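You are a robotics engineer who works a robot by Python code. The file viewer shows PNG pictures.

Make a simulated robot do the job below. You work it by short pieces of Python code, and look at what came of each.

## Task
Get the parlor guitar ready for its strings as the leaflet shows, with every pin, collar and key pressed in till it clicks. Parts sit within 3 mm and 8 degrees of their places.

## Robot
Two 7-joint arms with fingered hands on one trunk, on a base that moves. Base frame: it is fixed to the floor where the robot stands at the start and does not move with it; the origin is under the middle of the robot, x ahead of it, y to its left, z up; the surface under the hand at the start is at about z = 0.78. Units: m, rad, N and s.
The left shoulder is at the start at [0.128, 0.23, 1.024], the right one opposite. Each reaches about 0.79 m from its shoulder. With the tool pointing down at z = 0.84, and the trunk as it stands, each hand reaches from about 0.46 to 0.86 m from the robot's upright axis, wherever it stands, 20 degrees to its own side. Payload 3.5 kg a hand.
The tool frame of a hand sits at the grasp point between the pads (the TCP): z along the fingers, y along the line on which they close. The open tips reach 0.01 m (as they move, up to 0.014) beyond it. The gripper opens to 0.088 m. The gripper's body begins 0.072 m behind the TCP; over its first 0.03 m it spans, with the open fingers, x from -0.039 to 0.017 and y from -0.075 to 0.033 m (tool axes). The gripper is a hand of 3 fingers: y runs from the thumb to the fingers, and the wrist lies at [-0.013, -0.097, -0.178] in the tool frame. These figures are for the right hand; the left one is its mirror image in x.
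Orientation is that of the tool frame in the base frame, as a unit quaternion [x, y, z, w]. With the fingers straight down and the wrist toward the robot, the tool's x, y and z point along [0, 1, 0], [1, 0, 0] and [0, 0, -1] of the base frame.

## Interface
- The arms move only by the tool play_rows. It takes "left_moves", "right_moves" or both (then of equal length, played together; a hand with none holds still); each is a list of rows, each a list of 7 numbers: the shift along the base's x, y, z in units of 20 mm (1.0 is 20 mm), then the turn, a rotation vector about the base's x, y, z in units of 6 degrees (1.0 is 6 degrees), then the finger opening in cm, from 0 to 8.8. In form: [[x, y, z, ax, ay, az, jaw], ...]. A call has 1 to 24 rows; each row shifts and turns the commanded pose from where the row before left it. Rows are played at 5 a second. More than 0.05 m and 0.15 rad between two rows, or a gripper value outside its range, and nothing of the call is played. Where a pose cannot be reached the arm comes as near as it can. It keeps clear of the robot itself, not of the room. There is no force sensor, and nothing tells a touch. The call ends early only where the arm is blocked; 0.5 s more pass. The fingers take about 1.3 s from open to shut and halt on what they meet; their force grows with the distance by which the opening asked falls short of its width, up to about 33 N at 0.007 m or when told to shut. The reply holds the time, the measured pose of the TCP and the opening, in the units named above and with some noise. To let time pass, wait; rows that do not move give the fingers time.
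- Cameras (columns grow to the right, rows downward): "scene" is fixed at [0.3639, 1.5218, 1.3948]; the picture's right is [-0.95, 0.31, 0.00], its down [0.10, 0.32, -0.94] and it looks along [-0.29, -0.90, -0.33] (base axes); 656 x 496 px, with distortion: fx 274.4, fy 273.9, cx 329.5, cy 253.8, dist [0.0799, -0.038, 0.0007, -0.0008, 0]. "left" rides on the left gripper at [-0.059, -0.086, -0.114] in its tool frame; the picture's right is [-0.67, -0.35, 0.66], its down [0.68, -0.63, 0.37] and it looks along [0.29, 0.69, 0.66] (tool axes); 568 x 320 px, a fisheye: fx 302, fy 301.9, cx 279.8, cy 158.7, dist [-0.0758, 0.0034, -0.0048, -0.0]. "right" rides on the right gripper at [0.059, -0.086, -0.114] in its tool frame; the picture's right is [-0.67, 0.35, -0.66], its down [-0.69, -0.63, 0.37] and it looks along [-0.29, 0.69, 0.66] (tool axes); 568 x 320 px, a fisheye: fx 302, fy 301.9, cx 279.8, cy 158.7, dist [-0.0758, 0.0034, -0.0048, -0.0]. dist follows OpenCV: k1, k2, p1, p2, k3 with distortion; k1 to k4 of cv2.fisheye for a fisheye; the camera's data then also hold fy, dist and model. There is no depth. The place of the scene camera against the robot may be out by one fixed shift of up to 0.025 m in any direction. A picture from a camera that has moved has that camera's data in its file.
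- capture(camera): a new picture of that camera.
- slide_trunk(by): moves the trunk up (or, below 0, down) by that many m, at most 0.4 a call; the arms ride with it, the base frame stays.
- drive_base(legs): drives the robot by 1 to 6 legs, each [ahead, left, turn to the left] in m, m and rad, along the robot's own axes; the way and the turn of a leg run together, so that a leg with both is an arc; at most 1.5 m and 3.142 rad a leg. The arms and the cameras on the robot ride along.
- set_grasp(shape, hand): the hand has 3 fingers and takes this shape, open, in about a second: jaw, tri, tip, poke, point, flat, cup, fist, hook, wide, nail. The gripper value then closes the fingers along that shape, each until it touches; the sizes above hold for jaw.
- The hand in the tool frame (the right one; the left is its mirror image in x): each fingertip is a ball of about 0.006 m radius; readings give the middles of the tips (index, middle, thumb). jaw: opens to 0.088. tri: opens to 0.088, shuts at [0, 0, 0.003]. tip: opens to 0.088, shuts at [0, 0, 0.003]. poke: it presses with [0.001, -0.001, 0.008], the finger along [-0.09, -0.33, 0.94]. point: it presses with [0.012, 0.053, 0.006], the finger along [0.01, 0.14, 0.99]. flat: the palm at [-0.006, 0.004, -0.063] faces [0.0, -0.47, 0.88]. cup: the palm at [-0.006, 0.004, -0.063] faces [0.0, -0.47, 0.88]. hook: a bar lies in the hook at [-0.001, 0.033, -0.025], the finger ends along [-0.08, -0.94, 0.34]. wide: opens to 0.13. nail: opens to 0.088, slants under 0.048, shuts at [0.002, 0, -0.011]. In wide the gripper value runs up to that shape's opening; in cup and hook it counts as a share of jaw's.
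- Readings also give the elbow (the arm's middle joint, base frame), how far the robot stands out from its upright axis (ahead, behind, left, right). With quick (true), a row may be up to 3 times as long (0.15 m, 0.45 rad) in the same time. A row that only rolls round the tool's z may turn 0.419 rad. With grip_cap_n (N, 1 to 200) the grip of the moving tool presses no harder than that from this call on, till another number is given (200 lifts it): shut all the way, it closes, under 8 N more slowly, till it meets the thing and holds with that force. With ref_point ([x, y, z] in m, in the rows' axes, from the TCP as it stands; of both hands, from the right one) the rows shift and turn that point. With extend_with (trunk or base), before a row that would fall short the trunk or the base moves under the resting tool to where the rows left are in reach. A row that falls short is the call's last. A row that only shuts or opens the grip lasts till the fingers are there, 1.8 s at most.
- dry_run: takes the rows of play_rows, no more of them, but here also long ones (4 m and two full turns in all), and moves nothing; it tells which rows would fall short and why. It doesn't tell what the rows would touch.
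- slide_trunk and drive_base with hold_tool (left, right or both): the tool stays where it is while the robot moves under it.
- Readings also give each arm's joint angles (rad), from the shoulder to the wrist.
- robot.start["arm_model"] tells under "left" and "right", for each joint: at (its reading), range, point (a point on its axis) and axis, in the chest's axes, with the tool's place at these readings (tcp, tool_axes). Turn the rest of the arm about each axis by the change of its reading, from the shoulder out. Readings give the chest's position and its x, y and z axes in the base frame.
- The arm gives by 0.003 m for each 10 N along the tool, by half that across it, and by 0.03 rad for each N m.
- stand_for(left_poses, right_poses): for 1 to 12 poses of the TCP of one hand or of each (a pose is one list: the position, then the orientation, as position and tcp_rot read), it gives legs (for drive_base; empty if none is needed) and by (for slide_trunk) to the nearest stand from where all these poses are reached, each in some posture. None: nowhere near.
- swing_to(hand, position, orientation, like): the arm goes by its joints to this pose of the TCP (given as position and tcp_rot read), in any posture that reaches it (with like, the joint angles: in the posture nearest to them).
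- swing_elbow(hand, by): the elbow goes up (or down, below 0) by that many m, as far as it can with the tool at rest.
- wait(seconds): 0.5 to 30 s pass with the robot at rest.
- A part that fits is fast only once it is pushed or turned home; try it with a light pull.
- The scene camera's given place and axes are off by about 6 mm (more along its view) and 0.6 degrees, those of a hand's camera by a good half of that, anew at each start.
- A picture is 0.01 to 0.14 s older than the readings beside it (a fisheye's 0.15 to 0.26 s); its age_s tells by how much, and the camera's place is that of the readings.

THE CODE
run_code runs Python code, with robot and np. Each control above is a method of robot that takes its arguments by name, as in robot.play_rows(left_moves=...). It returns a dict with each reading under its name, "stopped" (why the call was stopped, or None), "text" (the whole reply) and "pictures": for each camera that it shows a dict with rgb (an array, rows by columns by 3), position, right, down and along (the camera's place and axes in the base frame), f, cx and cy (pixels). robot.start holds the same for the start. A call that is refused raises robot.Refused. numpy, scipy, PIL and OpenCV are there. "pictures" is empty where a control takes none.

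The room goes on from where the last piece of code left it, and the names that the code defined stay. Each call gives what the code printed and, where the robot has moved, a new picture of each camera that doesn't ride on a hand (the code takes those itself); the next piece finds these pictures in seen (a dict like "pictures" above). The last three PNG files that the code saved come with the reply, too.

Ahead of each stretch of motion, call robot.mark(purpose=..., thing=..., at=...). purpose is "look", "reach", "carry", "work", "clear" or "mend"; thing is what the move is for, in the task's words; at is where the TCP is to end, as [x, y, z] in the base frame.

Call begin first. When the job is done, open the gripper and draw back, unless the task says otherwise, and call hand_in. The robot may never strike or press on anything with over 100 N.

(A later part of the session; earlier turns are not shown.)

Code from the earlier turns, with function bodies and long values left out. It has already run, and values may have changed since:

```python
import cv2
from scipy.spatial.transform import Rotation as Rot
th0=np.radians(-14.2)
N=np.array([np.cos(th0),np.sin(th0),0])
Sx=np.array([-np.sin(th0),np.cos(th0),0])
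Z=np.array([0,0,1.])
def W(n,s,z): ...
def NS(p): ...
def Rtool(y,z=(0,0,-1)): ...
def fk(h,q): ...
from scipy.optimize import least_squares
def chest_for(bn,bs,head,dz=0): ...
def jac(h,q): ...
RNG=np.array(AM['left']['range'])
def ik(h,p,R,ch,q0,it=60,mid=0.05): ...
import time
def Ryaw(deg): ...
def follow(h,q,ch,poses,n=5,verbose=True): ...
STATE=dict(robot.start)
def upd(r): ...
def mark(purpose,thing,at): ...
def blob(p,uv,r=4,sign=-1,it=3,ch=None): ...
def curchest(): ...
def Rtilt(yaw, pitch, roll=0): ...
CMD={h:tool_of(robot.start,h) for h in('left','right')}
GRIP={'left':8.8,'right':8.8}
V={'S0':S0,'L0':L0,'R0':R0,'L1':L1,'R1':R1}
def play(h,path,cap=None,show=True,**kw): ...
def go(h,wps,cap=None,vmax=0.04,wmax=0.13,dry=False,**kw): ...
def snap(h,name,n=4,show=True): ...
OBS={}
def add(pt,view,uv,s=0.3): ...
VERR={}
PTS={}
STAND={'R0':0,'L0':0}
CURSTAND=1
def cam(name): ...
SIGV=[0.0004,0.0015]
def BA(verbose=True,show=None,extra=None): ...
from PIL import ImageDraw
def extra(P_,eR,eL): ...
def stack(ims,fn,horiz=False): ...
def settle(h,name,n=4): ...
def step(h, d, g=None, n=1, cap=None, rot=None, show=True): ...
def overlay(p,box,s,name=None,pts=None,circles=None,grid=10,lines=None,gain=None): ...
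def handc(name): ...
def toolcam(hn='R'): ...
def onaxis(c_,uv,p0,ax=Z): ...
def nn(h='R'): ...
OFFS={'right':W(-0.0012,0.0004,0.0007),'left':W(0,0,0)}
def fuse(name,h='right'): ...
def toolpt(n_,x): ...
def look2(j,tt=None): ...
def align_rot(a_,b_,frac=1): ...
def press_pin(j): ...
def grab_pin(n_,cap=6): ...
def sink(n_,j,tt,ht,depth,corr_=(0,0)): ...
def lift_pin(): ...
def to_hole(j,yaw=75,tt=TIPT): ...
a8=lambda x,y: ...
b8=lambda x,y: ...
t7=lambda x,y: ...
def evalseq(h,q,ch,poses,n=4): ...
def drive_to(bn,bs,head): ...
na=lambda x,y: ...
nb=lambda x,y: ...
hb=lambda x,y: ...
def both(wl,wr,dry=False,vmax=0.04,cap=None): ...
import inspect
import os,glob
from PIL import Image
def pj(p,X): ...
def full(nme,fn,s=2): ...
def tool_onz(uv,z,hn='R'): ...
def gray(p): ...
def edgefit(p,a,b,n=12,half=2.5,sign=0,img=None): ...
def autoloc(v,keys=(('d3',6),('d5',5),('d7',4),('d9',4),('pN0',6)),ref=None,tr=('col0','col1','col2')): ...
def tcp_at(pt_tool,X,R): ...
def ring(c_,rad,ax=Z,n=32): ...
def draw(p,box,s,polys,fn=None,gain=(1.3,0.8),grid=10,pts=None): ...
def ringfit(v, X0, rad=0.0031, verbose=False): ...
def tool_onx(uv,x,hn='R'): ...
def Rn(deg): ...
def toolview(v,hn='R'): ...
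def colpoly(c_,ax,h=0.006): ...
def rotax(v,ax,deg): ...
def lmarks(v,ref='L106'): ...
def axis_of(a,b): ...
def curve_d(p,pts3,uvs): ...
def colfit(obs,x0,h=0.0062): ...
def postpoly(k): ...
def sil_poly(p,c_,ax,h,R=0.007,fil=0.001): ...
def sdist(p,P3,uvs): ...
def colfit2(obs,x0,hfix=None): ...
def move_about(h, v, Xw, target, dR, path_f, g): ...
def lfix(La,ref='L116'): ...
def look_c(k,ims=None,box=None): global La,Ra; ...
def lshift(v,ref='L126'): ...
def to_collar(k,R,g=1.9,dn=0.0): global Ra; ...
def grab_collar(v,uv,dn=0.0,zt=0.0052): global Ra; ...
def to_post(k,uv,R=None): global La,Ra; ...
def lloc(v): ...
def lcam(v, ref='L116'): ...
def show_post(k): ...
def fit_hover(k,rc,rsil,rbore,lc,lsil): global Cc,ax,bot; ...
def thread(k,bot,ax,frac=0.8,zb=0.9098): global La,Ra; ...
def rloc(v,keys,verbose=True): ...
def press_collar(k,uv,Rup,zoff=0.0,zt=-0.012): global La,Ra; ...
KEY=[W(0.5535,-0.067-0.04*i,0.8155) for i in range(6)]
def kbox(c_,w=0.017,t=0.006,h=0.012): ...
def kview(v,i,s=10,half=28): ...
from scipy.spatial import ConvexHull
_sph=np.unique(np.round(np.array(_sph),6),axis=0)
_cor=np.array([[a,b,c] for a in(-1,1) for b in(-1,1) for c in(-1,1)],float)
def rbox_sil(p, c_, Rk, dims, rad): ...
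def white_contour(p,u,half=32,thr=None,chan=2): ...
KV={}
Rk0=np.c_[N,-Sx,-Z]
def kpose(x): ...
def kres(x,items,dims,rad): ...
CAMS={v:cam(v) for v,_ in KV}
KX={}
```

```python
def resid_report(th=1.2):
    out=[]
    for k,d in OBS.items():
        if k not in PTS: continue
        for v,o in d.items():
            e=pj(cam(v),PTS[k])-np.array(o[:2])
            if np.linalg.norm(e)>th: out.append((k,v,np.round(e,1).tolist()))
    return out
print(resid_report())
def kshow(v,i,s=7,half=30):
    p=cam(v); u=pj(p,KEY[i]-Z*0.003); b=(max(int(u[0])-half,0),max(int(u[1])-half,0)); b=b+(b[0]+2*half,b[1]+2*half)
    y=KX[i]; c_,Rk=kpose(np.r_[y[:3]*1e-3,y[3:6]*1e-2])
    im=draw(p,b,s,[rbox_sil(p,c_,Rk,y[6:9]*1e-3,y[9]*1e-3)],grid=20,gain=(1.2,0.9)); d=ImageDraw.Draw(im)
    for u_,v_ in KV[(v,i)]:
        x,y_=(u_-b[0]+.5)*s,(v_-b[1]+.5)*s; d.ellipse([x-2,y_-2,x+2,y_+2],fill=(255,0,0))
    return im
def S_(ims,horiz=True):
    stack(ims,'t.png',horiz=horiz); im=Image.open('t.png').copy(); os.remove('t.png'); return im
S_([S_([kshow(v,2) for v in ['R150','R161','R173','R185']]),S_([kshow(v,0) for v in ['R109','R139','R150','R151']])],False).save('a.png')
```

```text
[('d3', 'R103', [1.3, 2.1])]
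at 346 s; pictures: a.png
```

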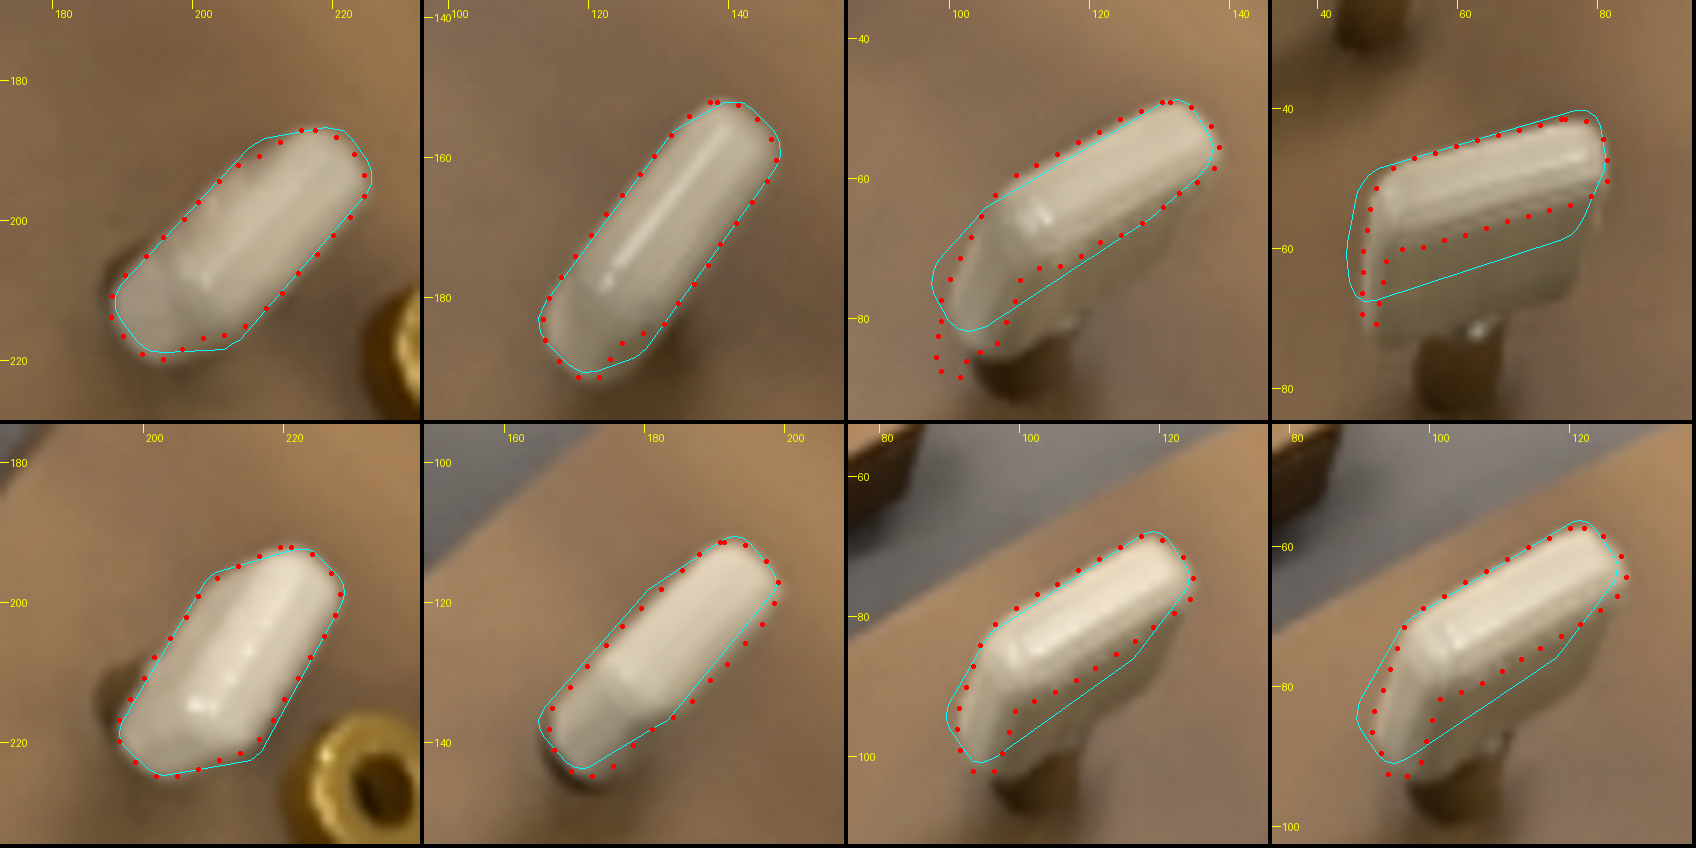

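```python
def white_contour(p,u,half=32,thr=0.845):
    rgb=np.asarray(p['rgb'],float); x0=max(int(u[0])-half,0); y0=max(int(u[1])-half,0)
    sub=rgb[y0:y0+2*half,x0:x0+2*half]; S=4
    big=cv2.resize(sub,None,fx=S,fy=S,interpolation=cv2.INTER_CUBIC)
    ratio=big[...,1]/np.maximum(big[...,0],1)
    m=(ratio>thr).astype(np.uint8); m=cv2.morphologyEx(m,cv2.MORPH_OPEN,np.ones((9,9),np.uint8))
    n_,lab=cv2.connectedComponents(m); L_=lab[int((u[1]-y0+.5)*S),int((u[0]-x0+.5)*S)]
    if L_==0: return None
    cs,_=cv2.findContours((lab==L_).astype(np.uint8),cv2.RETR_EXTERNAL,cv2.CHAIN_APPROX_NONE); c_=max(cs,key=len)[:,0,:]
    return (c_[::14]+.5)/S-.5+np.array([x0,y0])
for (v,i) in list(KV):
    p=cam(v); c_=white_contour(p,pj(p,KEY[i]-Z*0.001),thr=0.86)
    if c_ is None or not 18<len(c_)<40: del KV[(v,i)]
    else: KV[(v,i)]=c_
for i in range(6):
    items=[(v,c_) for (v,j),c_ in KV.items() if j==i]
    f=lambda y:np.r_[kres(np.r_[y[:3]*1e-3,y[3:6]*1e-2],items,y[6:9]*1e-3,y[9]*1e-3),(y[6:]-[18,6,14,2])*0.5,y[3:6]*0.5]
    s_=least_squares(f,[553,-68-40*i,813,0,0,0,18,6,14,2],loss='soft_l1',f_scale=0.5,diff_step=None,x_scale=1.0,max_nfev=25)
    KX[i]=s_.x; print(i,len(items),np.round(s_.x,1),'rms',np.round(np.sqrt(np.median(s_.fun**2)),2))
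S_([S_([kshow(v,2) for v in ['R150','R161','R173','R185'] if (v,2) in KV]),S_([kshow(v,0) for v in ['R109','R139','R150','R151'] if (v,0) in KV])],False).save('a.png')
```

```text
0 5 [551.6 -68.5 815.1  12.7   0.5   4.4  18.2   5.8  13.5   2. ] rms 0.6
1 5 [ 551.4 -108.5  815.8    4.7    0.3    0.    18.8    6.2   14.     2.7] rms 0.48
2 8 [ 551.2 -148.6  817.1   22.3   -5.2   -3.9   20.4    6.2    9.7    2.6] rms 0.67
3 6 [ 551.7 -188.3  817.1   14.6    1.     1.3   18.5    5.8   10.8    2.5] rms 0.59
4 4 [ 552.3 -228.7  814.4    0.1    0.1   -0.5   18.7    7.1   14.4    3.3] rms 0.32
5 2 [ 552.4 -269.9  812.5    0.1   -0.2   -5.3   18.5    7.    14.9    2.5] rms 0.17
at 346 s; pictures: a.png
```

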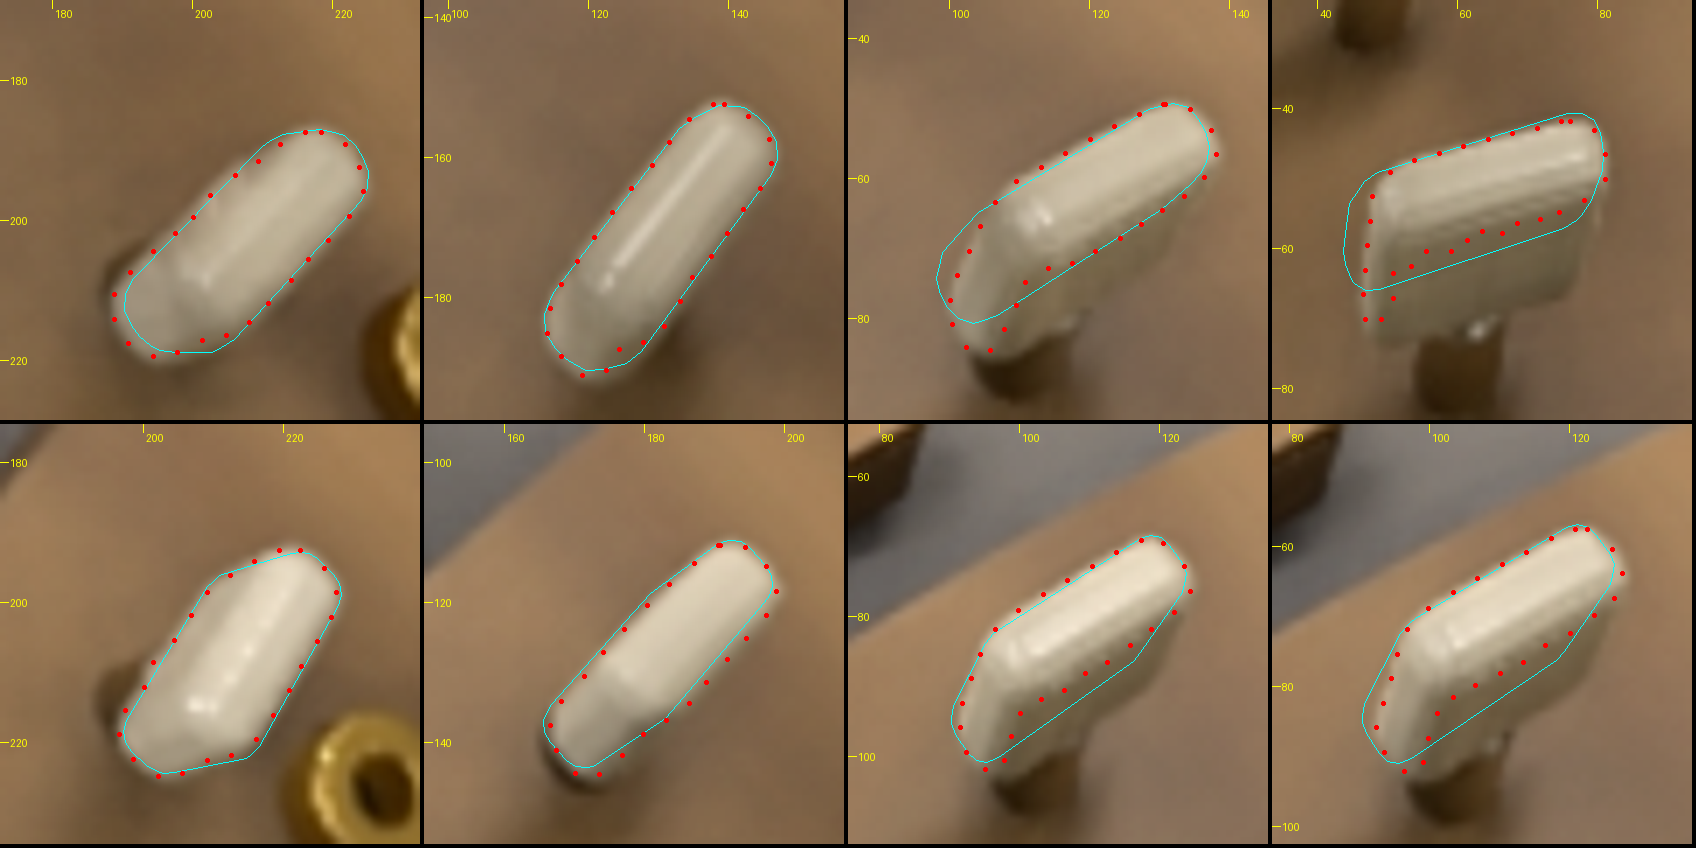

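```python
KD=np.array([0.019,0.007,0.015]); KR=0.0025
KEY=[W(0.552,-0.0685-0.04*i,0.8142) for i in range(6)]
def keypoly(p,c_,Rk,shaft=0.0):
    a=Rk[:,2]
    o=[rbox_sil(p,c_,Rk,KD,KR),(ring(c_+a*0.0075,0.0035,a),(255,0,255)),(ring(c_+a*0.0166,0.0035,a),(255,255,0))]
    if shaft: o+=[(ring(c_+a*(0.0166+shaft),0.002,a),(0,255,0))]
    return o
def kshow(v,i,s=7,half=30):
    p=cam(v); u=pj(p,KEY[i]-Z*0.003); b=(max(int(u[0])-half,0),max(int(u[1])-half,0)); b=b+(b[0]+2*half,b[1]+2*half)
    return draw(p,b,s,keypoly(p,KEY[i],Rk0),grid=20,gain=(1.3,0.8))
S_([S_([kshow(v,2) for v in ['R105','R161','R173','R185']]),S_([kshow(v,i) for v,i in [('R109',0),('R151',0),('R185',3),('R185',5)]])],False).save('a.png')
# leaflet pictures of the key
best=[]
for v in V:
    if v[0] in 'RL':
        p=cam(v); X=W(0.985,-0.10,0.885); u=pj(p,X); d=np.linalg.norm(X-p['position'])
        if 20<u[0]<548 and 20<u[1]<300 and (X-p['position'])@p['along']>0: best.append((round(d,3),v,np.round(u)))
print(sorted(best,key=lambda t:t[0])[:14])
overlay(cam('R174'),(285,0,400,90),9,'b.png',grid=0)
```

```text
[(np.float64(0.337), 'R169', array([327.,  49.])), (np.float64(0.339), 'R170', array([323.,  51.])), (np.float64(0.34), 'R167', array([322.,  52.])), (np.float64(0.344), 'R165', array([310.,  61.])), (np.float64(0.349), 'R163', array([304.,  69.])), (np.float64(0.349), 'R177', array([306.,  26.])), (np.float64(0.349), 'R179', array([306.,  24.])), (np.float64(0.349), 'R181', array([308.,  20.])), (np.float64(0.349), 'R182', array([304.,  23.])), (np.float64(0.356), 'R174', array([285.,  38.])), (np.float64(0.357), 'R176', array([285.,  38.])), (np.float64(0.361), 'R2', array([241., 195.])), (np.float64(0.361), 'R2b', array([240., 195.])), (np.float64(0.408), 'L194', array([261., 205.]))]
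at 346 s; pictures: a.png, b.png
```

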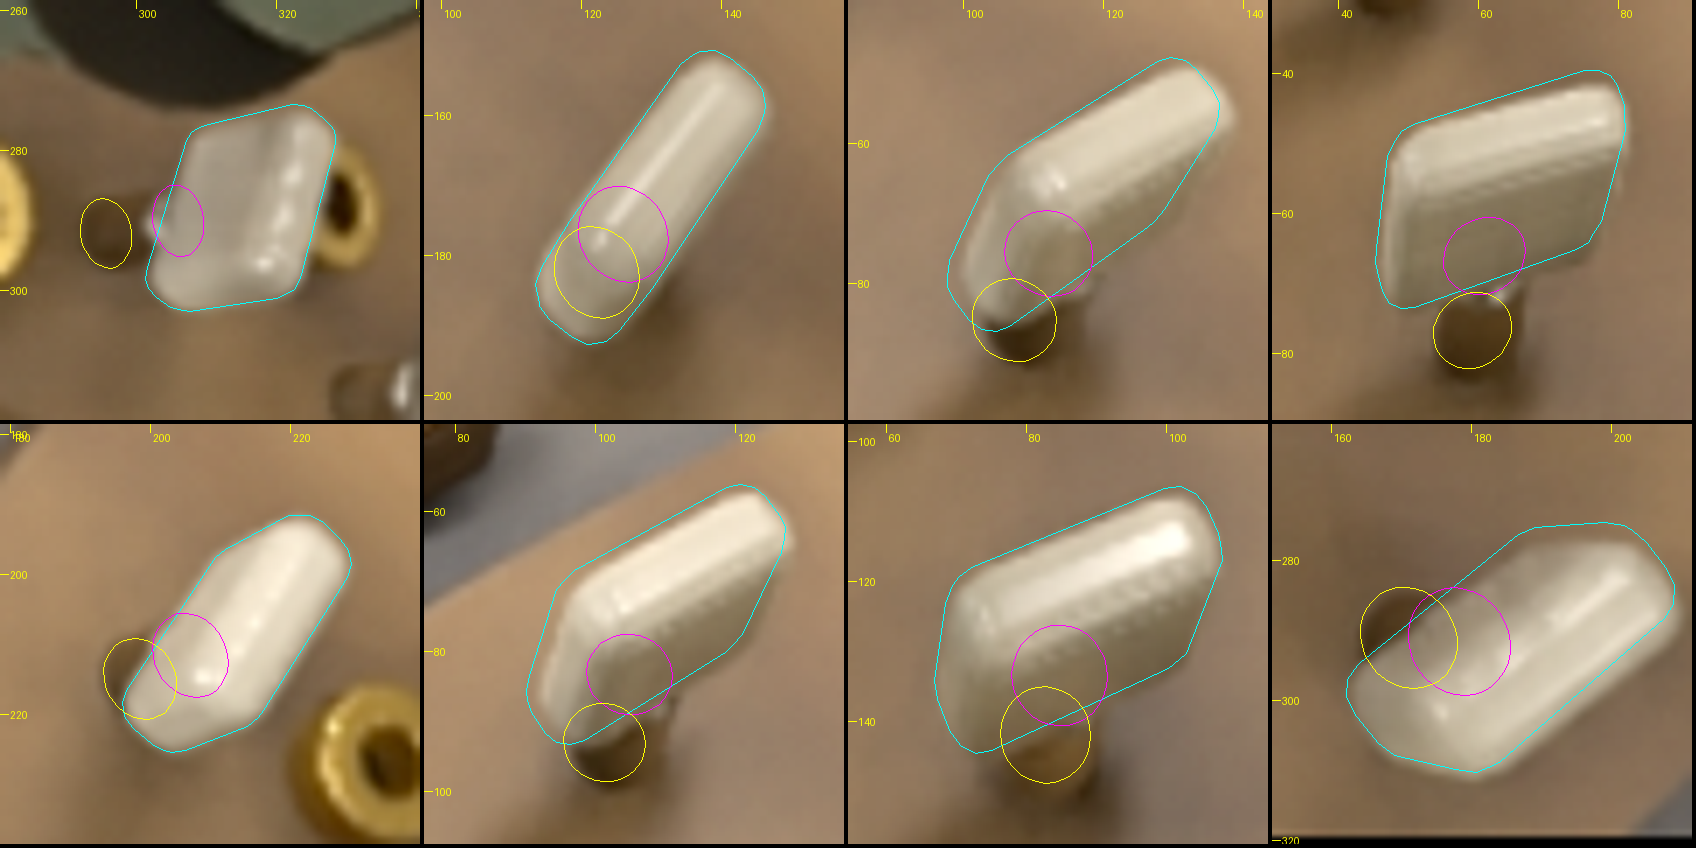

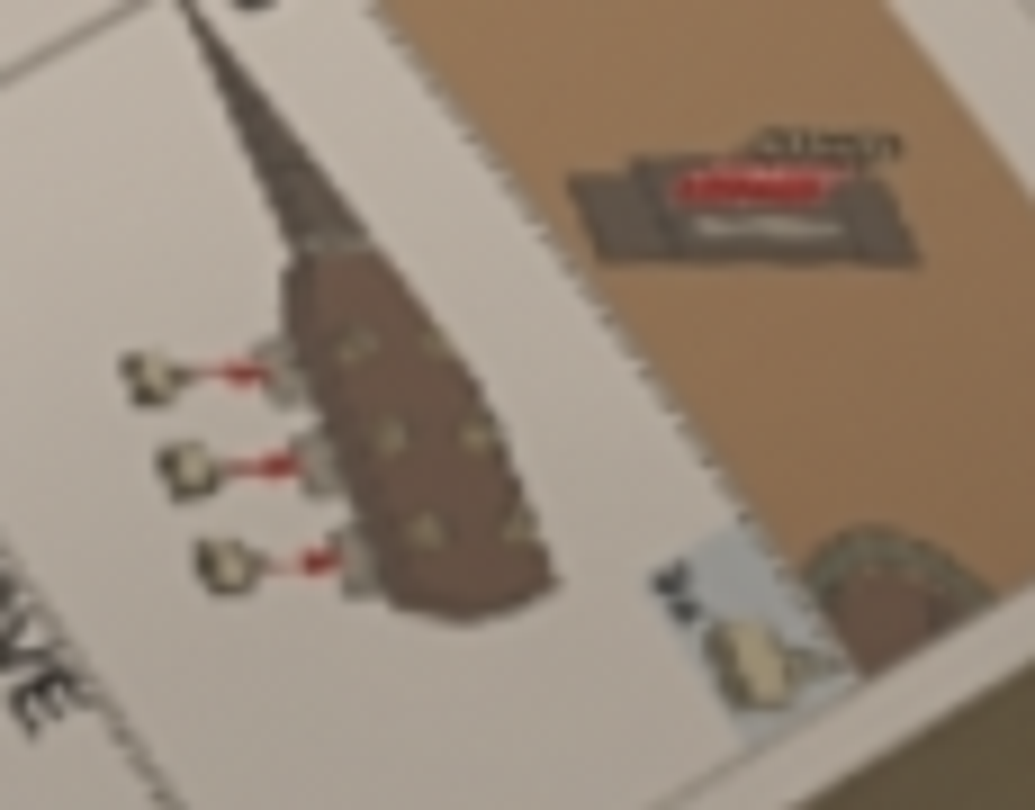

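```python
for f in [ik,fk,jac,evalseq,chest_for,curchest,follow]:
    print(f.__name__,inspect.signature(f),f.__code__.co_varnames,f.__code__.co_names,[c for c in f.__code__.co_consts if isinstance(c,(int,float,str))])
print(curchest()); print(chest_for(0.069,0.005,th0))
qR=np.array(STATE['right_joint angles']); qL=np.array(STATE['left_joint angles'])
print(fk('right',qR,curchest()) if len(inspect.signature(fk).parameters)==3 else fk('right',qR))
print(STATE['stands out'],STATE['trunk travel left (down, up)'])
```

```text
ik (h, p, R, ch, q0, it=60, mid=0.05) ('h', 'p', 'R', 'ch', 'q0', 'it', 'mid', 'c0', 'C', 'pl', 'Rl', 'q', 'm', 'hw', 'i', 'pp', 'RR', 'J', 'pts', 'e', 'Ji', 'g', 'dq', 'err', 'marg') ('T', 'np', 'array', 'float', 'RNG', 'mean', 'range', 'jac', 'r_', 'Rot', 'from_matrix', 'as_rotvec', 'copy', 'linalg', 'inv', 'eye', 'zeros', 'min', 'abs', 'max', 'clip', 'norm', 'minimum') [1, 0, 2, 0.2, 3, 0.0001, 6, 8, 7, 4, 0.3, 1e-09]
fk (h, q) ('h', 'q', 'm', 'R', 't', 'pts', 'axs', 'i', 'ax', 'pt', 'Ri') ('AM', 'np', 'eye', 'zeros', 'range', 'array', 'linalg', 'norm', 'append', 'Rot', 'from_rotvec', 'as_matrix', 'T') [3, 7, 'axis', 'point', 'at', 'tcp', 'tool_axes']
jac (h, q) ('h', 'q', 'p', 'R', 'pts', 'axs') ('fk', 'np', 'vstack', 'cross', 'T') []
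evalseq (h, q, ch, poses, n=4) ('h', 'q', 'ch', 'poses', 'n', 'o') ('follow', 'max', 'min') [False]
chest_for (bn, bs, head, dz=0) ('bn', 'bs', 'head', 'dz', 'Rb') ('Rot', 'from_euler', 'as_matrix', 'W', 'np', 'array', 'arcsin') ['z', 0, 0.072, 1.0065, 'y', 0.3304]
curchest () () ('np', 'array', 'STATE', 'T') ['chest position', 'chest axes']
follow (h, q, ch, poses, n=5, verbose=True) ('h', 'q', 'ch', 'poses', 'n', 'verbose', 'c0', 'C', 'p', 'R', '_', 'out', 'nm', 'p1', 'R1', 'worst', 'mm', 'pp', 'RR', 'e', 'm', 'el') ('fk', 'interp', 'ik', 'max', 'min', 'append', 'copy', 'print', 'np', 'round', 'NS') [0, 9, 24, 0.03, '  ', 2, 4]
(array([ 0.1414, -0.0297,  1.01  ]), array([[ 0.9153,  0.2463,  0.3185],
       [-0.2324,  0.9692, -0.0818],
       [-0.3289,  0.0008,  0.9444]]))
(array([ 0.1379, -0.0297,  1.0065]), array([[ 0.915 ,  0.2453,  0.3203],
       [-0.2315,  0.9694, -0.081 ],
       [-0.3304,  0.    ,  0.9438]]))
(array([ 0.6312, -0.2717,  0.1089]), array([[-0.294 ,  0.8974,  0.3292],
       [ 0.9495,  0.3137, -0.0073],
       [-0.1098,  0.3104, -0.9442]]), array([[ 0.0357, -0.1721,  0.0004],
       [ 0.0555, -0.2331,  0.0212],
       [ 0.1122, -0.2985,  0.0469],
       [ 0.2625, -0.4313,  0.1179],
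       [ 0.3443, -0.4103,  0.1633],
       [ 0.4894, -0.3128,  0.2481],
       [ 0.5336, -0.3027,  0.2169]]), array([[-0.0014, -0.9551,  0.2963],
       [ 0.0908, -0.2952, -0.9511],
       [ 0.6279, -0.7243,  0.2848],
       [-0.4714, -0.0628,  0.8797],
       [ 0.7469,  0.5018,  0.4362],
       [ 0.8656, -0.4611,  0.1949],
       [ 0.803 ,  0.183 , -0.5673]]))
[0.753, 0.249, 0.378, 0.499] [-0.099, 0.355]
at 346 s; pictures: none, as the robot has not moved
```

```python
def Rpick(phi,ysign):
    f=np.radians(phi); z=N*np.sin(f)-Z*np.cos(f); return Rtool(ysign*Sx,z)
def Rfar(phi,side):   # side=+1: tool z toward +s (hand at the headstock end)
    f=np.radians(phi); z=side*Sx*np.sin(f)-N*np.cos(f); return Rtool(-Z,z)
print(np.round(Rpick(65,-1).T@(-Z),2),np.round(Rfar(65,1).T@(-N),2),np.round(Rpick(65,1).T@(-Z),2),np.round(Rfar(65,-1).T@(-N),2))
o=ik('right',W(0.6,-0.2,0.9),Ryaw(0),curchest(),qR); print(o)
rng=np.random.default_rng(0)
def bestik(h,p,R,ch,tries=6,q0=None):
    best=None
    for t in range(tries):
        q=(qR if h=='right' else qL)+rng.normal(0,0.7 if t else 0,7) if q0 is None else q0+rng.normal(0,0.5 if t else 0,7)
        lo,hi=RNG[h][:,0],RNG[h][:,1]; q=np.clip(q,lo+.05,hi-.05)
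        o=ik(h,p,R,ch,q); e=o[1]; m=o[2]
        sc=(e<1e-3)*10+m-e*20
        if best is None or sc>best[0]: best=(sc,o)
    return best[1]
t0=time.time()
for phi in (45,65,80):
  for bn in (0.07,0.14,0.21):
    row=[]
    for bs in (-0.35,-0.2,-0.05,0.1):
        ch=chest_for(bn,bs,th0)
        a=bestik('right',W(0.835,-0.184,0.878),Rfar(phi,1),ch,3); b=bestik('right',W(0.552,-0.228,0.8135),Rpick(phi,-1),ch,3)
        row.append('%5.0f/%4.2f|%4.0f/%4.2f'%(a[1]*1e3,a[2],b[1]*1e3,b[2]))
    print(phi,bn,'  '.join(row))
print(time.time()-t0)
```

```text
[-0.91 -0.    0.42] [-0.91  0.    0.42] [0.91 0.   0.42] [0.91 0.   0.42]
(array([ 1.7549,  1.4586, -1.1724,  2.2464,  1.668 , -1.5964,  1.7548]), np.float64(4.2985911700143015e-16), np.float64(0.266842245907394), array([ 0.2471, -0.5465,  1.0757]))
Traceback (most recent call last):
  File "code191", line 23, in <module>
    a=bestik('right',W(0.835,-0.184,0.878),Rfar(phi,1),ch,3); b=bestik('right',W(0.552,-0.228,0.8135),Rpick(phi,-1),ch,3)
  File "code191", line 12, in bestik
    lo,hi=RNG[h][:,0],RNG[h][:,1]; q=np.clip(q,lo+.05,hi-.05)
          ~~~^^^
IndexError: only integers, slices (`:`), ellipsis (`...`), numpy.newaxis (`None`) and integer or boolean arrays are valid indices
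at 346 s; pictures: none, as the robot has not moved
```

```python
def bestik(h,p,R,ch,tries=6,q0=None):
    best=None
    for t in range(tries):
        q=((qR if h=='right' else qL) if q0 is None else q0)+rng.normal(0,0.7 if t else 0,7)
        q=np.clip(q,RNG[:,0]+.05,RNG[:,1]-.05)
        o=ik(h,p,R,ch,q); e=o[1]; m=o[2]
        sc=(e<1e-3)*10+m-e*20
        if best is None or sc>best[0]: best=(sc,o)
    return best[1]
t0=time.time()
for phi in (45,65,80):
  for bn in (0.07,0.14,0.21):
    row=[]
    for bs in (-0.35,-0.2,-0.05,0.1):
        ch=chest_for(bn,bs,th0)
        a=bestik('right',W(0.835,-0.184,0.878),Rfar(phi,1),ch,3); b=bestik('right',W(0.552,-0.228,0.8135),Rpick(phi,-1),ch,3)
        row.append('%5.0f/%4.2f|%4.0f/%4.2f'%(a[1]*1e3,a[2],b[1]*1e3,b[2]))
    print(phi,bn,'  '.join(row))
print(time.time()-t0)
```

```text
45 0.07   188/0.23| 124/0.00    131/0.12|  26/0.00    152/0.02| 246/0.00    170/0.00|  10/0.00
45 0.14   128/0.18| 255/0.00     91/0.22|   0/0.43    156/0.00|   0/0.01    114/0.00| 213/0.00
45 0.21    67/0.14| 308/0.00     28/0.00|  25/0.00    148/0.00|  59/0.00    247/0.00| 209/0.00
65 0.07   139/0.30|  64/0.00     92/0.09|   0/0.45     98/0.00|   0/0.18    131/0.00|   0/0.00
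65 0.14    62/0.14| 164/0.00     39/0.30|   1/0.00     36/0.01|   0/0.02     69/0.00|  96/0.00
65 0.21    14/0.41| 162/0.00      0/0.75|   0/0.19      0/0.06|  29/0.00    132/0.00| 151/0.00
80 0.07   101/0.30|  46/0.00     64/0.30|   7/0.00     60/0.10|   0/0.21     90/0.00|   0/0.07
80 0.14    34/0.41|  39/0.00      0/0.35|   0/0.15      0/0.31|   0/0.10     33/0.10|  43/0.00
80 0.21     0/0.49| 178/0.00      0/0.45|   0/0.14      0/0.28|   0/0.01      0/0.58|  88/0.00
6.169310092926025
at 346 s; pictures: none, as the robot has not moved
```

```python
print(STAND,CURSTAND,SIGV)
RH=Rtool(-Z,N)
def slerp(Ra_,Rb_,f): return Rot.from_rotvec(f*Rot.from_matrix(Rb_@Ra_.T).as_rotvec()).as_matrix()@Ra_
R90=Ryaw(90)
qR=np.array(STATE['right_joint angles'])
for i,k in enumerate(['tN0','tN1','tN2']):
    s_k=-0.0685-0.04*i; s_t=NS(PTS[k])[1]
    seq=[('up',CMD['right'][0]+Z*0.018,CMD['right'][1]),('mid',W(0.675,-0.19,0.93),Ryaw(48)),('hov',W(0.55,s_k,0.85),R90),('pick',W(0.55,s_k,0.816),R90),('lift',W(0.55,s_k,0.86),R90),('m',W(0.60,(s_k+s_t)/2,0.885),slerp(R90,RH,0.5)),('pre',W(0.665,s_t,0.878),RH),('in',W(0.70,s_t,0.878),RH)]
    print(k); follow('right',qR,curchest(),seq)
```

```text
{'R0': 0, 'L0': 0} 1 [0.0008, 0.002]
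tN0
   up [ 1.65  1.16 -0.96  1.29  1.82 -1.38  0.59] 0.0 1.04 1.04 [ 0.44 -0.42  1.03]
   mid [ 1.53  1.26 -0.8   1.7   2.07 -1.44  0.38] 0.0 0.8 0.8 [ 0.41 -0.45  1.02]
   hov [ 1.37  1.02 -0.78  1.99  2.13 -1.46  0.04] 0.0 0.52 0.52 [ 0.44 -0.41  0.95]
   pick [ 1.28  0.99 -0.78  1.99  2.05 -1.44  0.  ] 0.0 0.52 0.52 [ 0.43 -0.41  0.93]
   lift [ 1.38  1.02 -0.75  1.99  2.15 -1.5   0.07] 0.0 0.52 0.52 [ 0.44 -0.41  0.96]
   m [ 1.69  1.07 -1.02  2.11  1.97 -1.84 -0.34] 0.0 0.41 0.41 [ 0.45 -0.4   1.03]
   pre [ 1.47  1.23 -1.17  2.3   1.05 -1.67 -1.11] 0.0 0.21 0.21 [ 0.41 -0.45  1.  ]
   in [ 1.49  1.2  -1.16  2.17  1.03 -1.57 -1.22] 0.0 0.24 0.35 [ 0.42 -0.44  1.  ]
tN1
   up [ 1.65  1.16 -0.96  1.29  1.82 -1.38  0.59] 0.0 1.04 1.04 [ 0.44 -0.42  1.03]
   mid [ 1.53  1.26 -0.8   1.7   2.07 -1.44  0.38] 0.0 0.8 0.8 [ 0.41 -0.45  1.02]
   hov [ 1.29  1.12 -0.71  2.01  2.21 -1.48 -0.05] 0.0 0.5 0.5 [ 0.41 -0.44  0.96]
   pick [ 1.2   1.08 -0.7   2.01  2.12 -1.46 -0.08] 0.0 0.5 0.51 [ 0.41 -0.44  0.93]
   lift [ 1.29  1.11 -0.67  2.01  2.23 -1.53 -0.01] 0.0 0.5 0.51 [ 0.41 -0.44  0.96]
   m [ 1.58  1.18 -0.92  2.15  1.99 -1.84 -0.44] 0.0 0.37 0.37 [ 0.43 -0.43  1.02]
   pre [ 1.28  1.34 -0.97  2.32  1.02 -1.56 -1.27] 0.0 0.2 0.2 [ 0.37 -0.48  0.99]
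   in [ 1.3   1.28 -0.98  2.18  1.01 -1.49 -1.37] 0.0 0.22 0.34 [ 0.39 -0.47  0.98]
tN2
   up [ 1.65  1.16 -0.96  1.29  1.82 -1.38  0.59] 0.0 1.04 1.04 [ 0.44 -0.42  1.03]
   mid [ 1.53  1.26 -0.8   1.7   2.07 -1.44  0.38] 0.0 0.8 0.8 [ 0.41 -0.45  1.02]
   hov [ 1.2   1.22 -0.63  2.01  2.29 -1.51 -0.15] 0.0 0.51 0.51 [ 0.39 -0.46  0.96]
   pick [ 1.1   1.16 -0.6   2.    2.2  -1.5  -0.18] 0.0 0.51 0.51 [ 0.38 -0.46  0.93]
   lift [ 1.19  1.19 -0.57  2.    2.31 -1.58 -0.09] 0.0 0.51 0.51 [ 0.39 -0.46  0.95]
   m [ 1.45  1.28 -0.79  2.16  2.01 -1.85 -0.55] 0.0 0.35 0.35 [ 0.4  -0.46  1.01]
   pre [ 1.05  1.42 -0.75  2.3   1.01 -1.43 -1.44] 0.0 0.2 0.21 [ 0.34 -0.5   0.98]
   in [ 1.1   1.35 -0.76  2.17  1.01 -1.4  -1.53] 0.0 0.24 0.35 [ 0.35 -0.49  0.97]
at 346 s; pictures: none, as the robot has not moved
```

```python
p0,R0_=CMD['right']
mark('clear','collar',p0+Z*0.02)
play('right',[(p0+Z*0.003,R0_,1.9),(p0+Z*0.019,R0_,1.9)],cap=200,show=False)
OFFS['right']=W(-0.0015,-0.0003,0.0)
hov=W(0.550,-0.0685,0.848)-OFFS['right']
mark('reach','key',hov-Z*0.032)
wps=[(W(0.68,-0.19,0.93),Ryaw(48),1.9),(W(0.585,-0.10,0.885),Ryaw(80),1.9),(hov,R90,1.9)]
go('right',wps)
res=robot.set_grasp(shape='jaw',hand='right'); upd(res); GRIP['right']=8.8
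Ra=nn('R'); settle('right',Ra); fuse(Ra)
print(STATE['right_opening'],STATE['right_fingertips'])
full(Ra,'a.png')
p=cam(Ra); u=pj(p,KEY[0]); b=(int(u[0])-35,int(u[1])-35,int(u[0])+35,int(u[1])+35)
draw(p,b,12,keypoly(p,KEY[0],Rk0),'b.png',grid=5)
```

```text
t 351.3 rows 12 pos [ 0.5491 -0.0679  0.8488] open 0.019 q [1.485, 1.091, -0.929, 2.009, 2.149, -1.328, -0.01] elb [ 0.43 -0.42  0.98]
R195 hand [ 0.5497 -0.067   0.8493] -cmd mm [-1.76  1.15  1.32] rot mrad [-2.7 -3.5  4.4]
0.0812 [[0.0058, 0.0493, 0.002], [-0.009, 0.0488, 0.0028], [0.0003, -0.0513, 0.0011]]
at 355 s; pictures: scene, a.png, b.png
```

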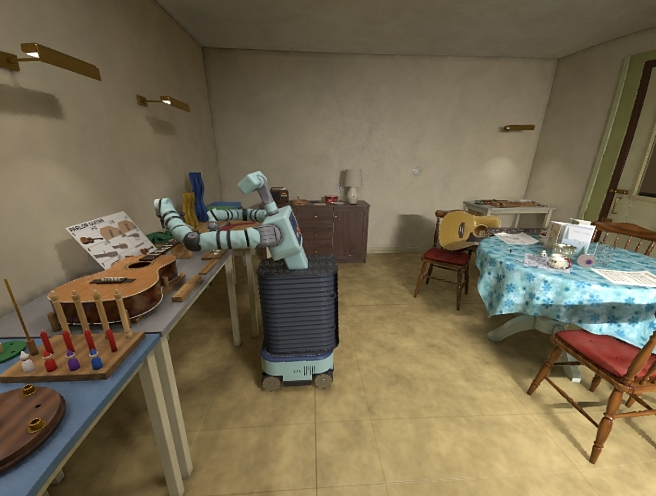

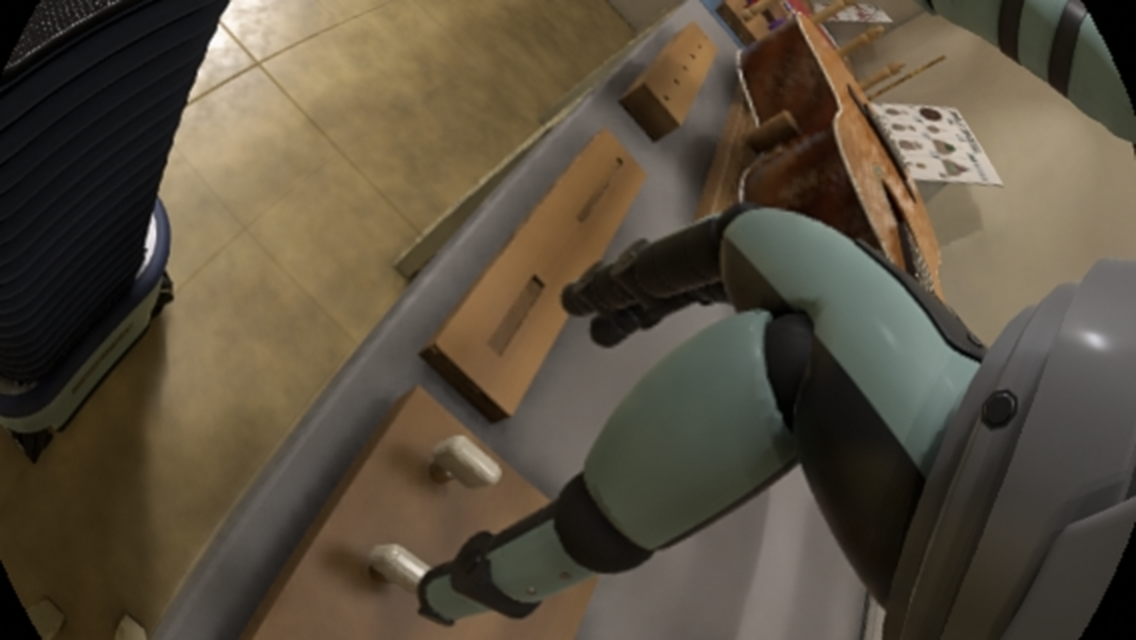

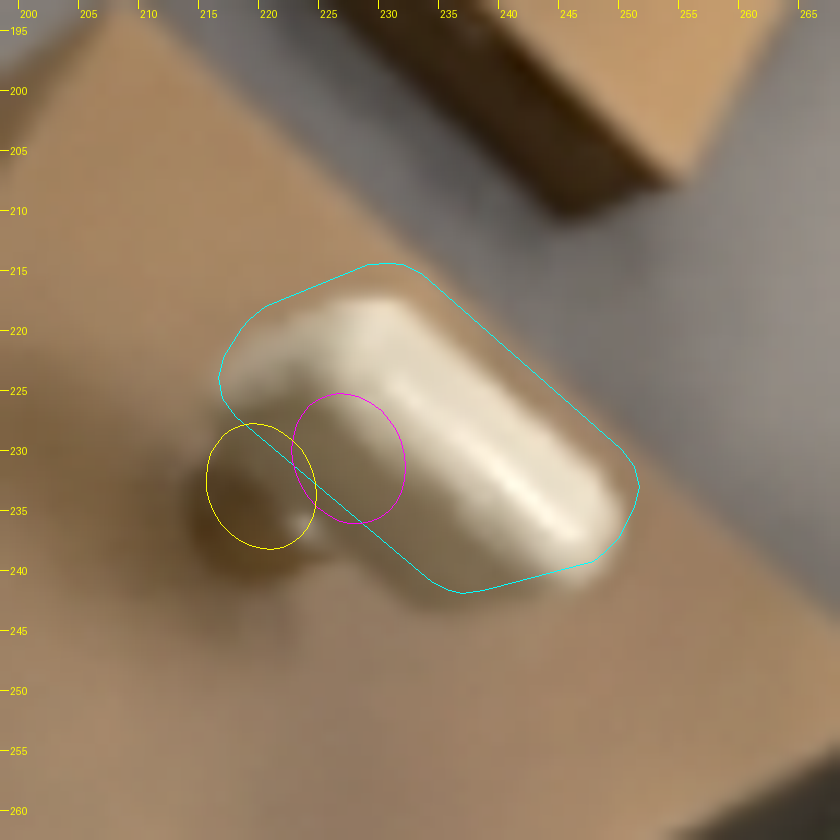

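```python
KD=np.array([0.0185,0.0065,0.0145]); KR=0.0025; KZ=0.8138
def fit_standing(v,pts,c0,show='b.png'):
    p=cam(v)
    def f(x):
        Rk=Rot.from_rotvec(Z*x[2]*1e-2).as_matrix()@Rk0; c_=c0+W(x[0]*1e-3,x[1]*1e-3,0); c_[2]=KZ
        return np.r_[sdist(p,rbox_sil(p,c_,Rk,KD,KR),pts),x[2]*0.1]
    s_=least_squares(f,[0,0,0],loss='soft_l1',f_scale=0.5); x=s_.x
    Rk=Rot.from_rotvec(Z*x[2]*1e-2).as_matrix()@Rk0; c_=c0+W(x[0]*1e-3,x[1]*1e-3,0); c_[2]=KZ
    print('key',np.round(NS(c_),4),'yaw deg',round(np.degrees(x[2]*1e-2),1),np.round(s_.fun,1),'tcp',np.round(NS(handc(v)[0]),4))
    u=pj(p,c_); b=(int(u[0])-32,int(u[1])-30,int(u[0])+32,int(u[1])+30)
    if show: draw(p,b,11,keypoly(p,c_,Rk),show,grid=5)
    return c_,Rk
kc,Rk=fit_standing(Ra,[(229,217),(233,219),(240,225.5),(248,232.5),(250,236.5),(246,241.5),(240,242.7),(234,243),(228,238.5),(217,227),(217.5,223),(222,219.3)],KEY[0])
print(pj(cam(Ra),PTS['rk1']),pj(cam(Ra),PTS['rk2']))
```

```text
key [ 0.5522 -0.0701  0.8138] yaw deg -1.6 [ 0.3 -0.3 -0.3 -0.1  0.4  0.1 -0.2 -0.1  0.3 -0.5 -0.   0.3 -0.3] tcp [ 0.5497 -0.0679  0.8487]
[219.4942 170.4237] [258.0651 206.429 ]
at 355 s; pictures: b.png
```

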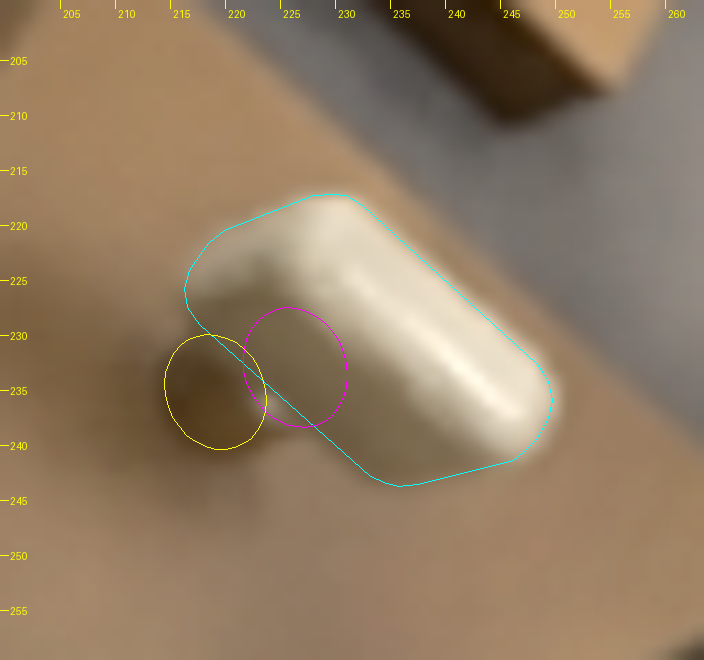

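```python
GK=np.array([-0.002,-0.0007,0.0023])
RK=Rtilt(90,6)
p0,R0_=CMD['right']
kc2=kc+W(0,0.0003,0)
dR=RK@R0_.T
path=move_about('right',Ra,toolpt(Ra,GK),kc2,dR,[(0.3,0.06),(0.6,0.14),(0.85,0.24),(1,0.36),(1,0.5),(1,0.7),(1,0.88),(1,1)],2.0)
play('right',path)
Rb=nn('R'); snap('right',Rb)
play('right',[(CMD['right'][0],CMD['right'][1],0.06)],cap=8)
print(STATE['right_opening'],STATE['right_fingertips'])
mark('carry','key',W(0.697,-0.184,0.878))
step('right',(0,0,0.030),n=4)
Ra=nn('R'); settle('right',Ra); fuse(Ra)
print(STATE['right_opening'],STATE['right_fingertips'])
i1=draw(toolview(Rb),(220,170,310,260),7,[],grid=10); i2=draw(toolview(Ra),(220,170,310,260),7,[],grid=10)
S_([i1,i2]).save('a.png'); full(Ra,'b.png')
```

```text
t 359.2 rows 8 pos [ 0.5506 -0.0704  0.8165] open 0.0189 q [1.318, 1.096, -0.874, 2.019, 2.082, -1.199, -0.157] elb [ 0.42 -0.43  0.95]
R196 hand [ 0.5502 -0.07    0.8165] -cmd mm [-1.83 -0.31  1.07] rot mrad [-2.3 -4.4  2. ]
t 360.7 rows 1 pos [ 0.5504 -0.0702  0.8167] open 0.003 q [1.319, 1.096, -0.874, 2.019, 2.082, -1.199, -0.157] elb [ 0.42 -0.43  0.95]
0.003 [[0.0055, 0.007, 0.0046], [-0.0089, 0.0078, 0.0033], [0.0002, -0.008, 0.0024]]
t 361.8 rows 4 pos [ 0.5502 -0.0692  0.8456] open 0.0035 q [1.382, 1.117, -0.857, 2.023, 2.15, -1.237, -0.117] elb [ 0.42 -0.43  0.97]
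R197 hand [ 0.5487 -0.0692  0.8464] -cmd mm [-3.34  0.44  0.88] rot mrad [-0.5 -6.8  4.1]
0.0035 [[0.0064, 0.0066, 0.0042], [-0.01, 0.0085, 0.0025], [0.0, -0.0098, 0.0027]]
at 362 s; pictures: scene, a.png, b.png
```

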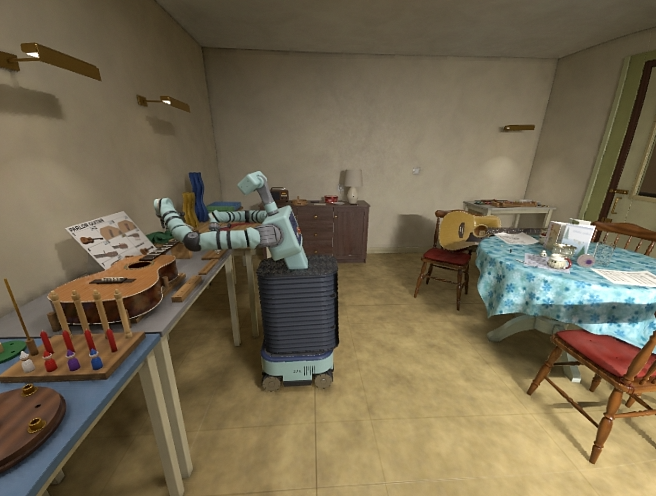

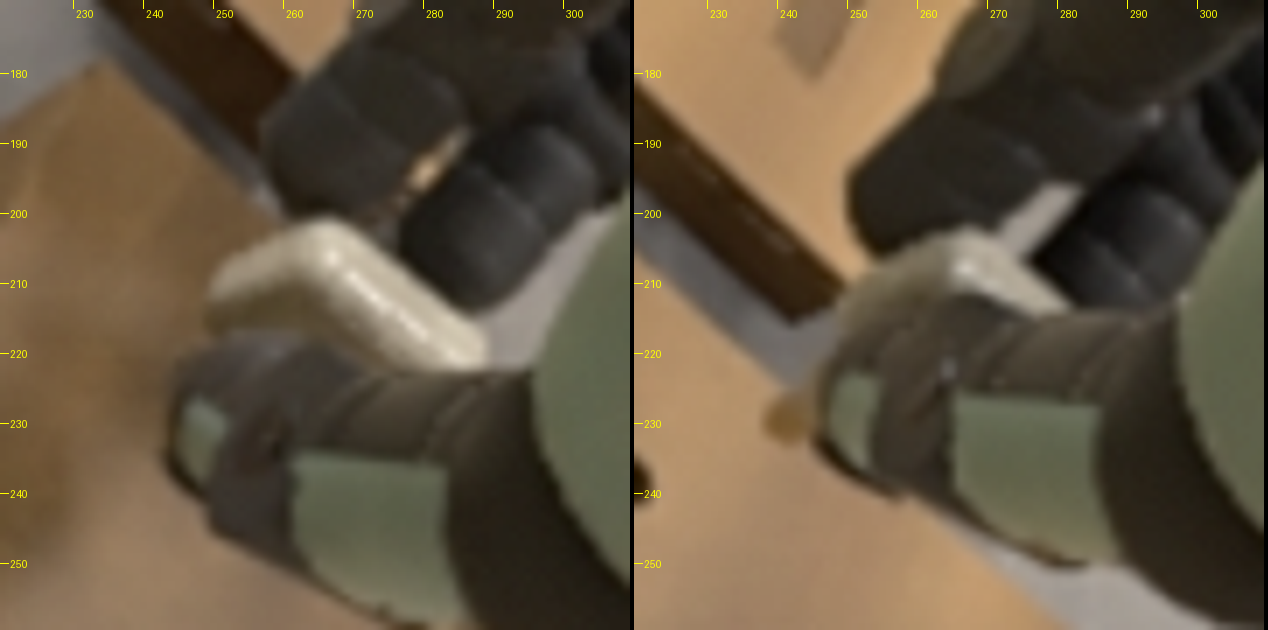

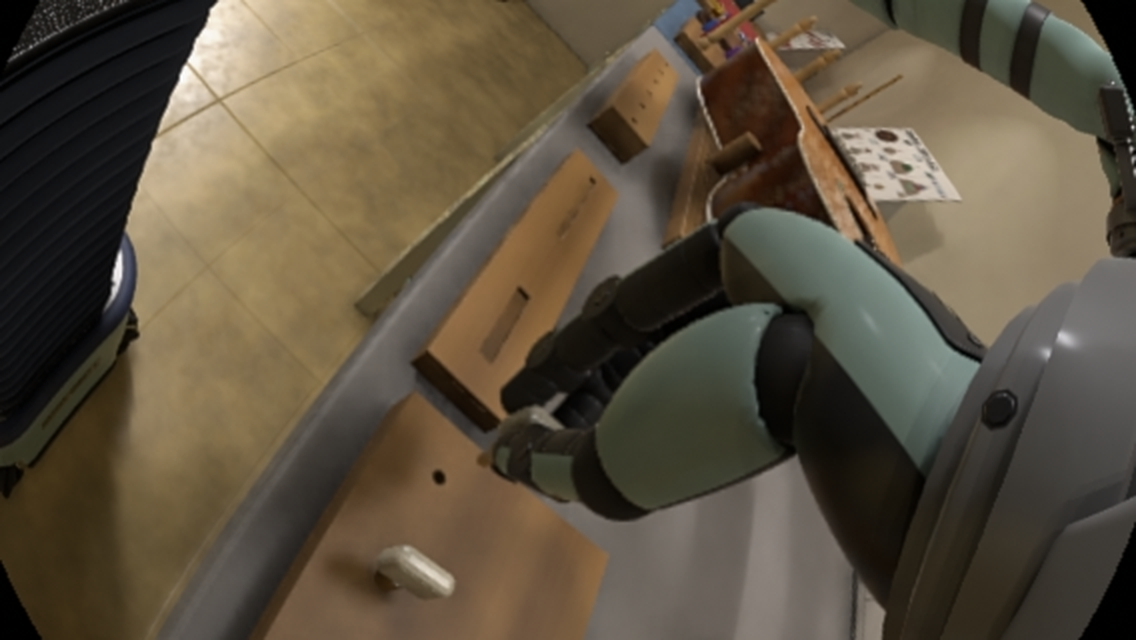

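```python
AK=np.array([0,-np.sin(np.radians(6)),np.cos(np.radians(6))])
tc=toolcam('R'); s_,e_=onaxis(tc,(240.5,229.7),GK,AK); print(s_,e_)
TIP=GK+AK*s_; print(TIP)
a6=np.radians(6); RI=Rtool(-Z*np.cos(a6)-N*np.sin(a6),N*np.cos(a6)-Z*np.sin(a6))
tg=tcp_at(TIP,PTS['tN0']-N*0.011,RI)-OFFS['right']; print(NS(tg))
wps=[(W(0.565,-0.09,0.875),slerp(RK,RI,0.2),0.06),(W(0.61,-0.15,0.893),slerp(RK,RI,0.62),0.06),(tg+W(-0.02,0,0.002),slerp(RK,RI,0.97),0.06),(tg,RI,0.06)]
go('right',wps,dry=True)
```

```text
0.02343203739532619 [-0.0004 -0.0002 -0.    ]
[-0.002  -0.0031  0.0256]
[ 0.6791 -0.1858  0.8776]
18 every row is in reach
right fingertips at the last pose, as now bent (base frame): [[0.613, -0.353, 0.872], [0.615, -0.337, 0.87], [0.614, -0.347, 0.887]]
at 362 s; pictures: scene
```

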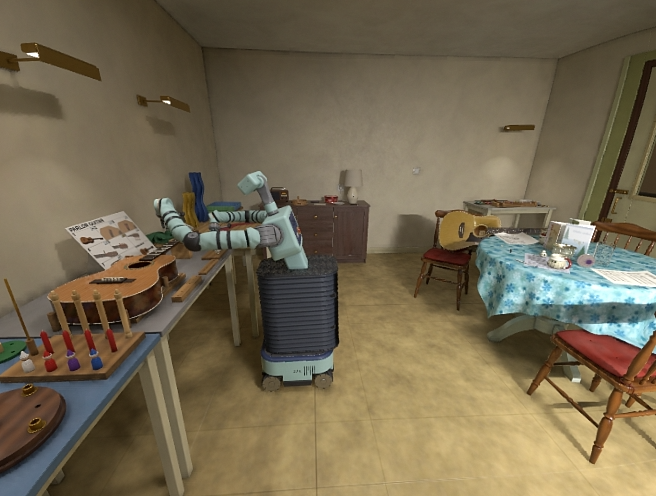

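```python
go('right',wps)
Ra=nn('R'); settle('right',Ra); La=nn('L'); snap('left',La,show=False); fuse(Ra)
print(STATE['right_opening'],STATE['right_fingertips'])
r=cam(Ra); l=lcam(La); print(l['shift'])
full(Ra,'a.png')
overlay(r,(205,190,295,260),11,'b.png',grid=5,gain=(1.5,0.7),pts=[pj(r,PTS['tN0'])])
overlay(l,(425,55,495,115),14,'c.png',grid=5,gain=(1.5,0.7),pts=[pj(l,PTS['tN0']),pj(l,toolpt(Ra,TIP))])
print({q:np.round(pj(r,PTS[q]),1).tolist() for q in ['pN0','pN1','pN2','pF0','pF1','pF2','tN0','tN1','tN2','g0','g2','g5','d3']})
```

```text
t 366.4 rows 18 pos [ 0.677  -0.1857  0.8762] open 0.0019 q [1.403, 1.187, -0.986, 2.225, 1.239, -1.731, -1.251] elb [ 0.41 -0.44  0.98]
R198 hand [ 0.6772 -0.1859  0.8775] -cmd mm [-1.95 -0.1  -0.08] rot mrad [-6.7  2.2  6.4]
0.0019 [[0.004, 0.0063, 0.0034], [-0.0103, 0.0072, 0.0031], [0.0005, -0.0085, 0.0026]]
[ 0.7553 -0.3578]
{'pN0': [188.6, 286.4], 'pN1': [134.7, 242.6], 'pN2': [82.8, 191.3], 'pF0': [160.2, 290.1], 'pF1': [116.2, 254.5], 'pF2': [73.8, 213.5], 'tN0': [228.1, 234.0], 'tN1': [177.4, 188.5], 'tN2': [127.7, 138.2], 'g0': [243.2, 314.7], 'g2': [231.2, 315.3], 'g5': [215.4, 316.3], 'd3': [302.5, 352.7]}
at 367 s; pictures: scene, a.png, b.png, c.png
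```

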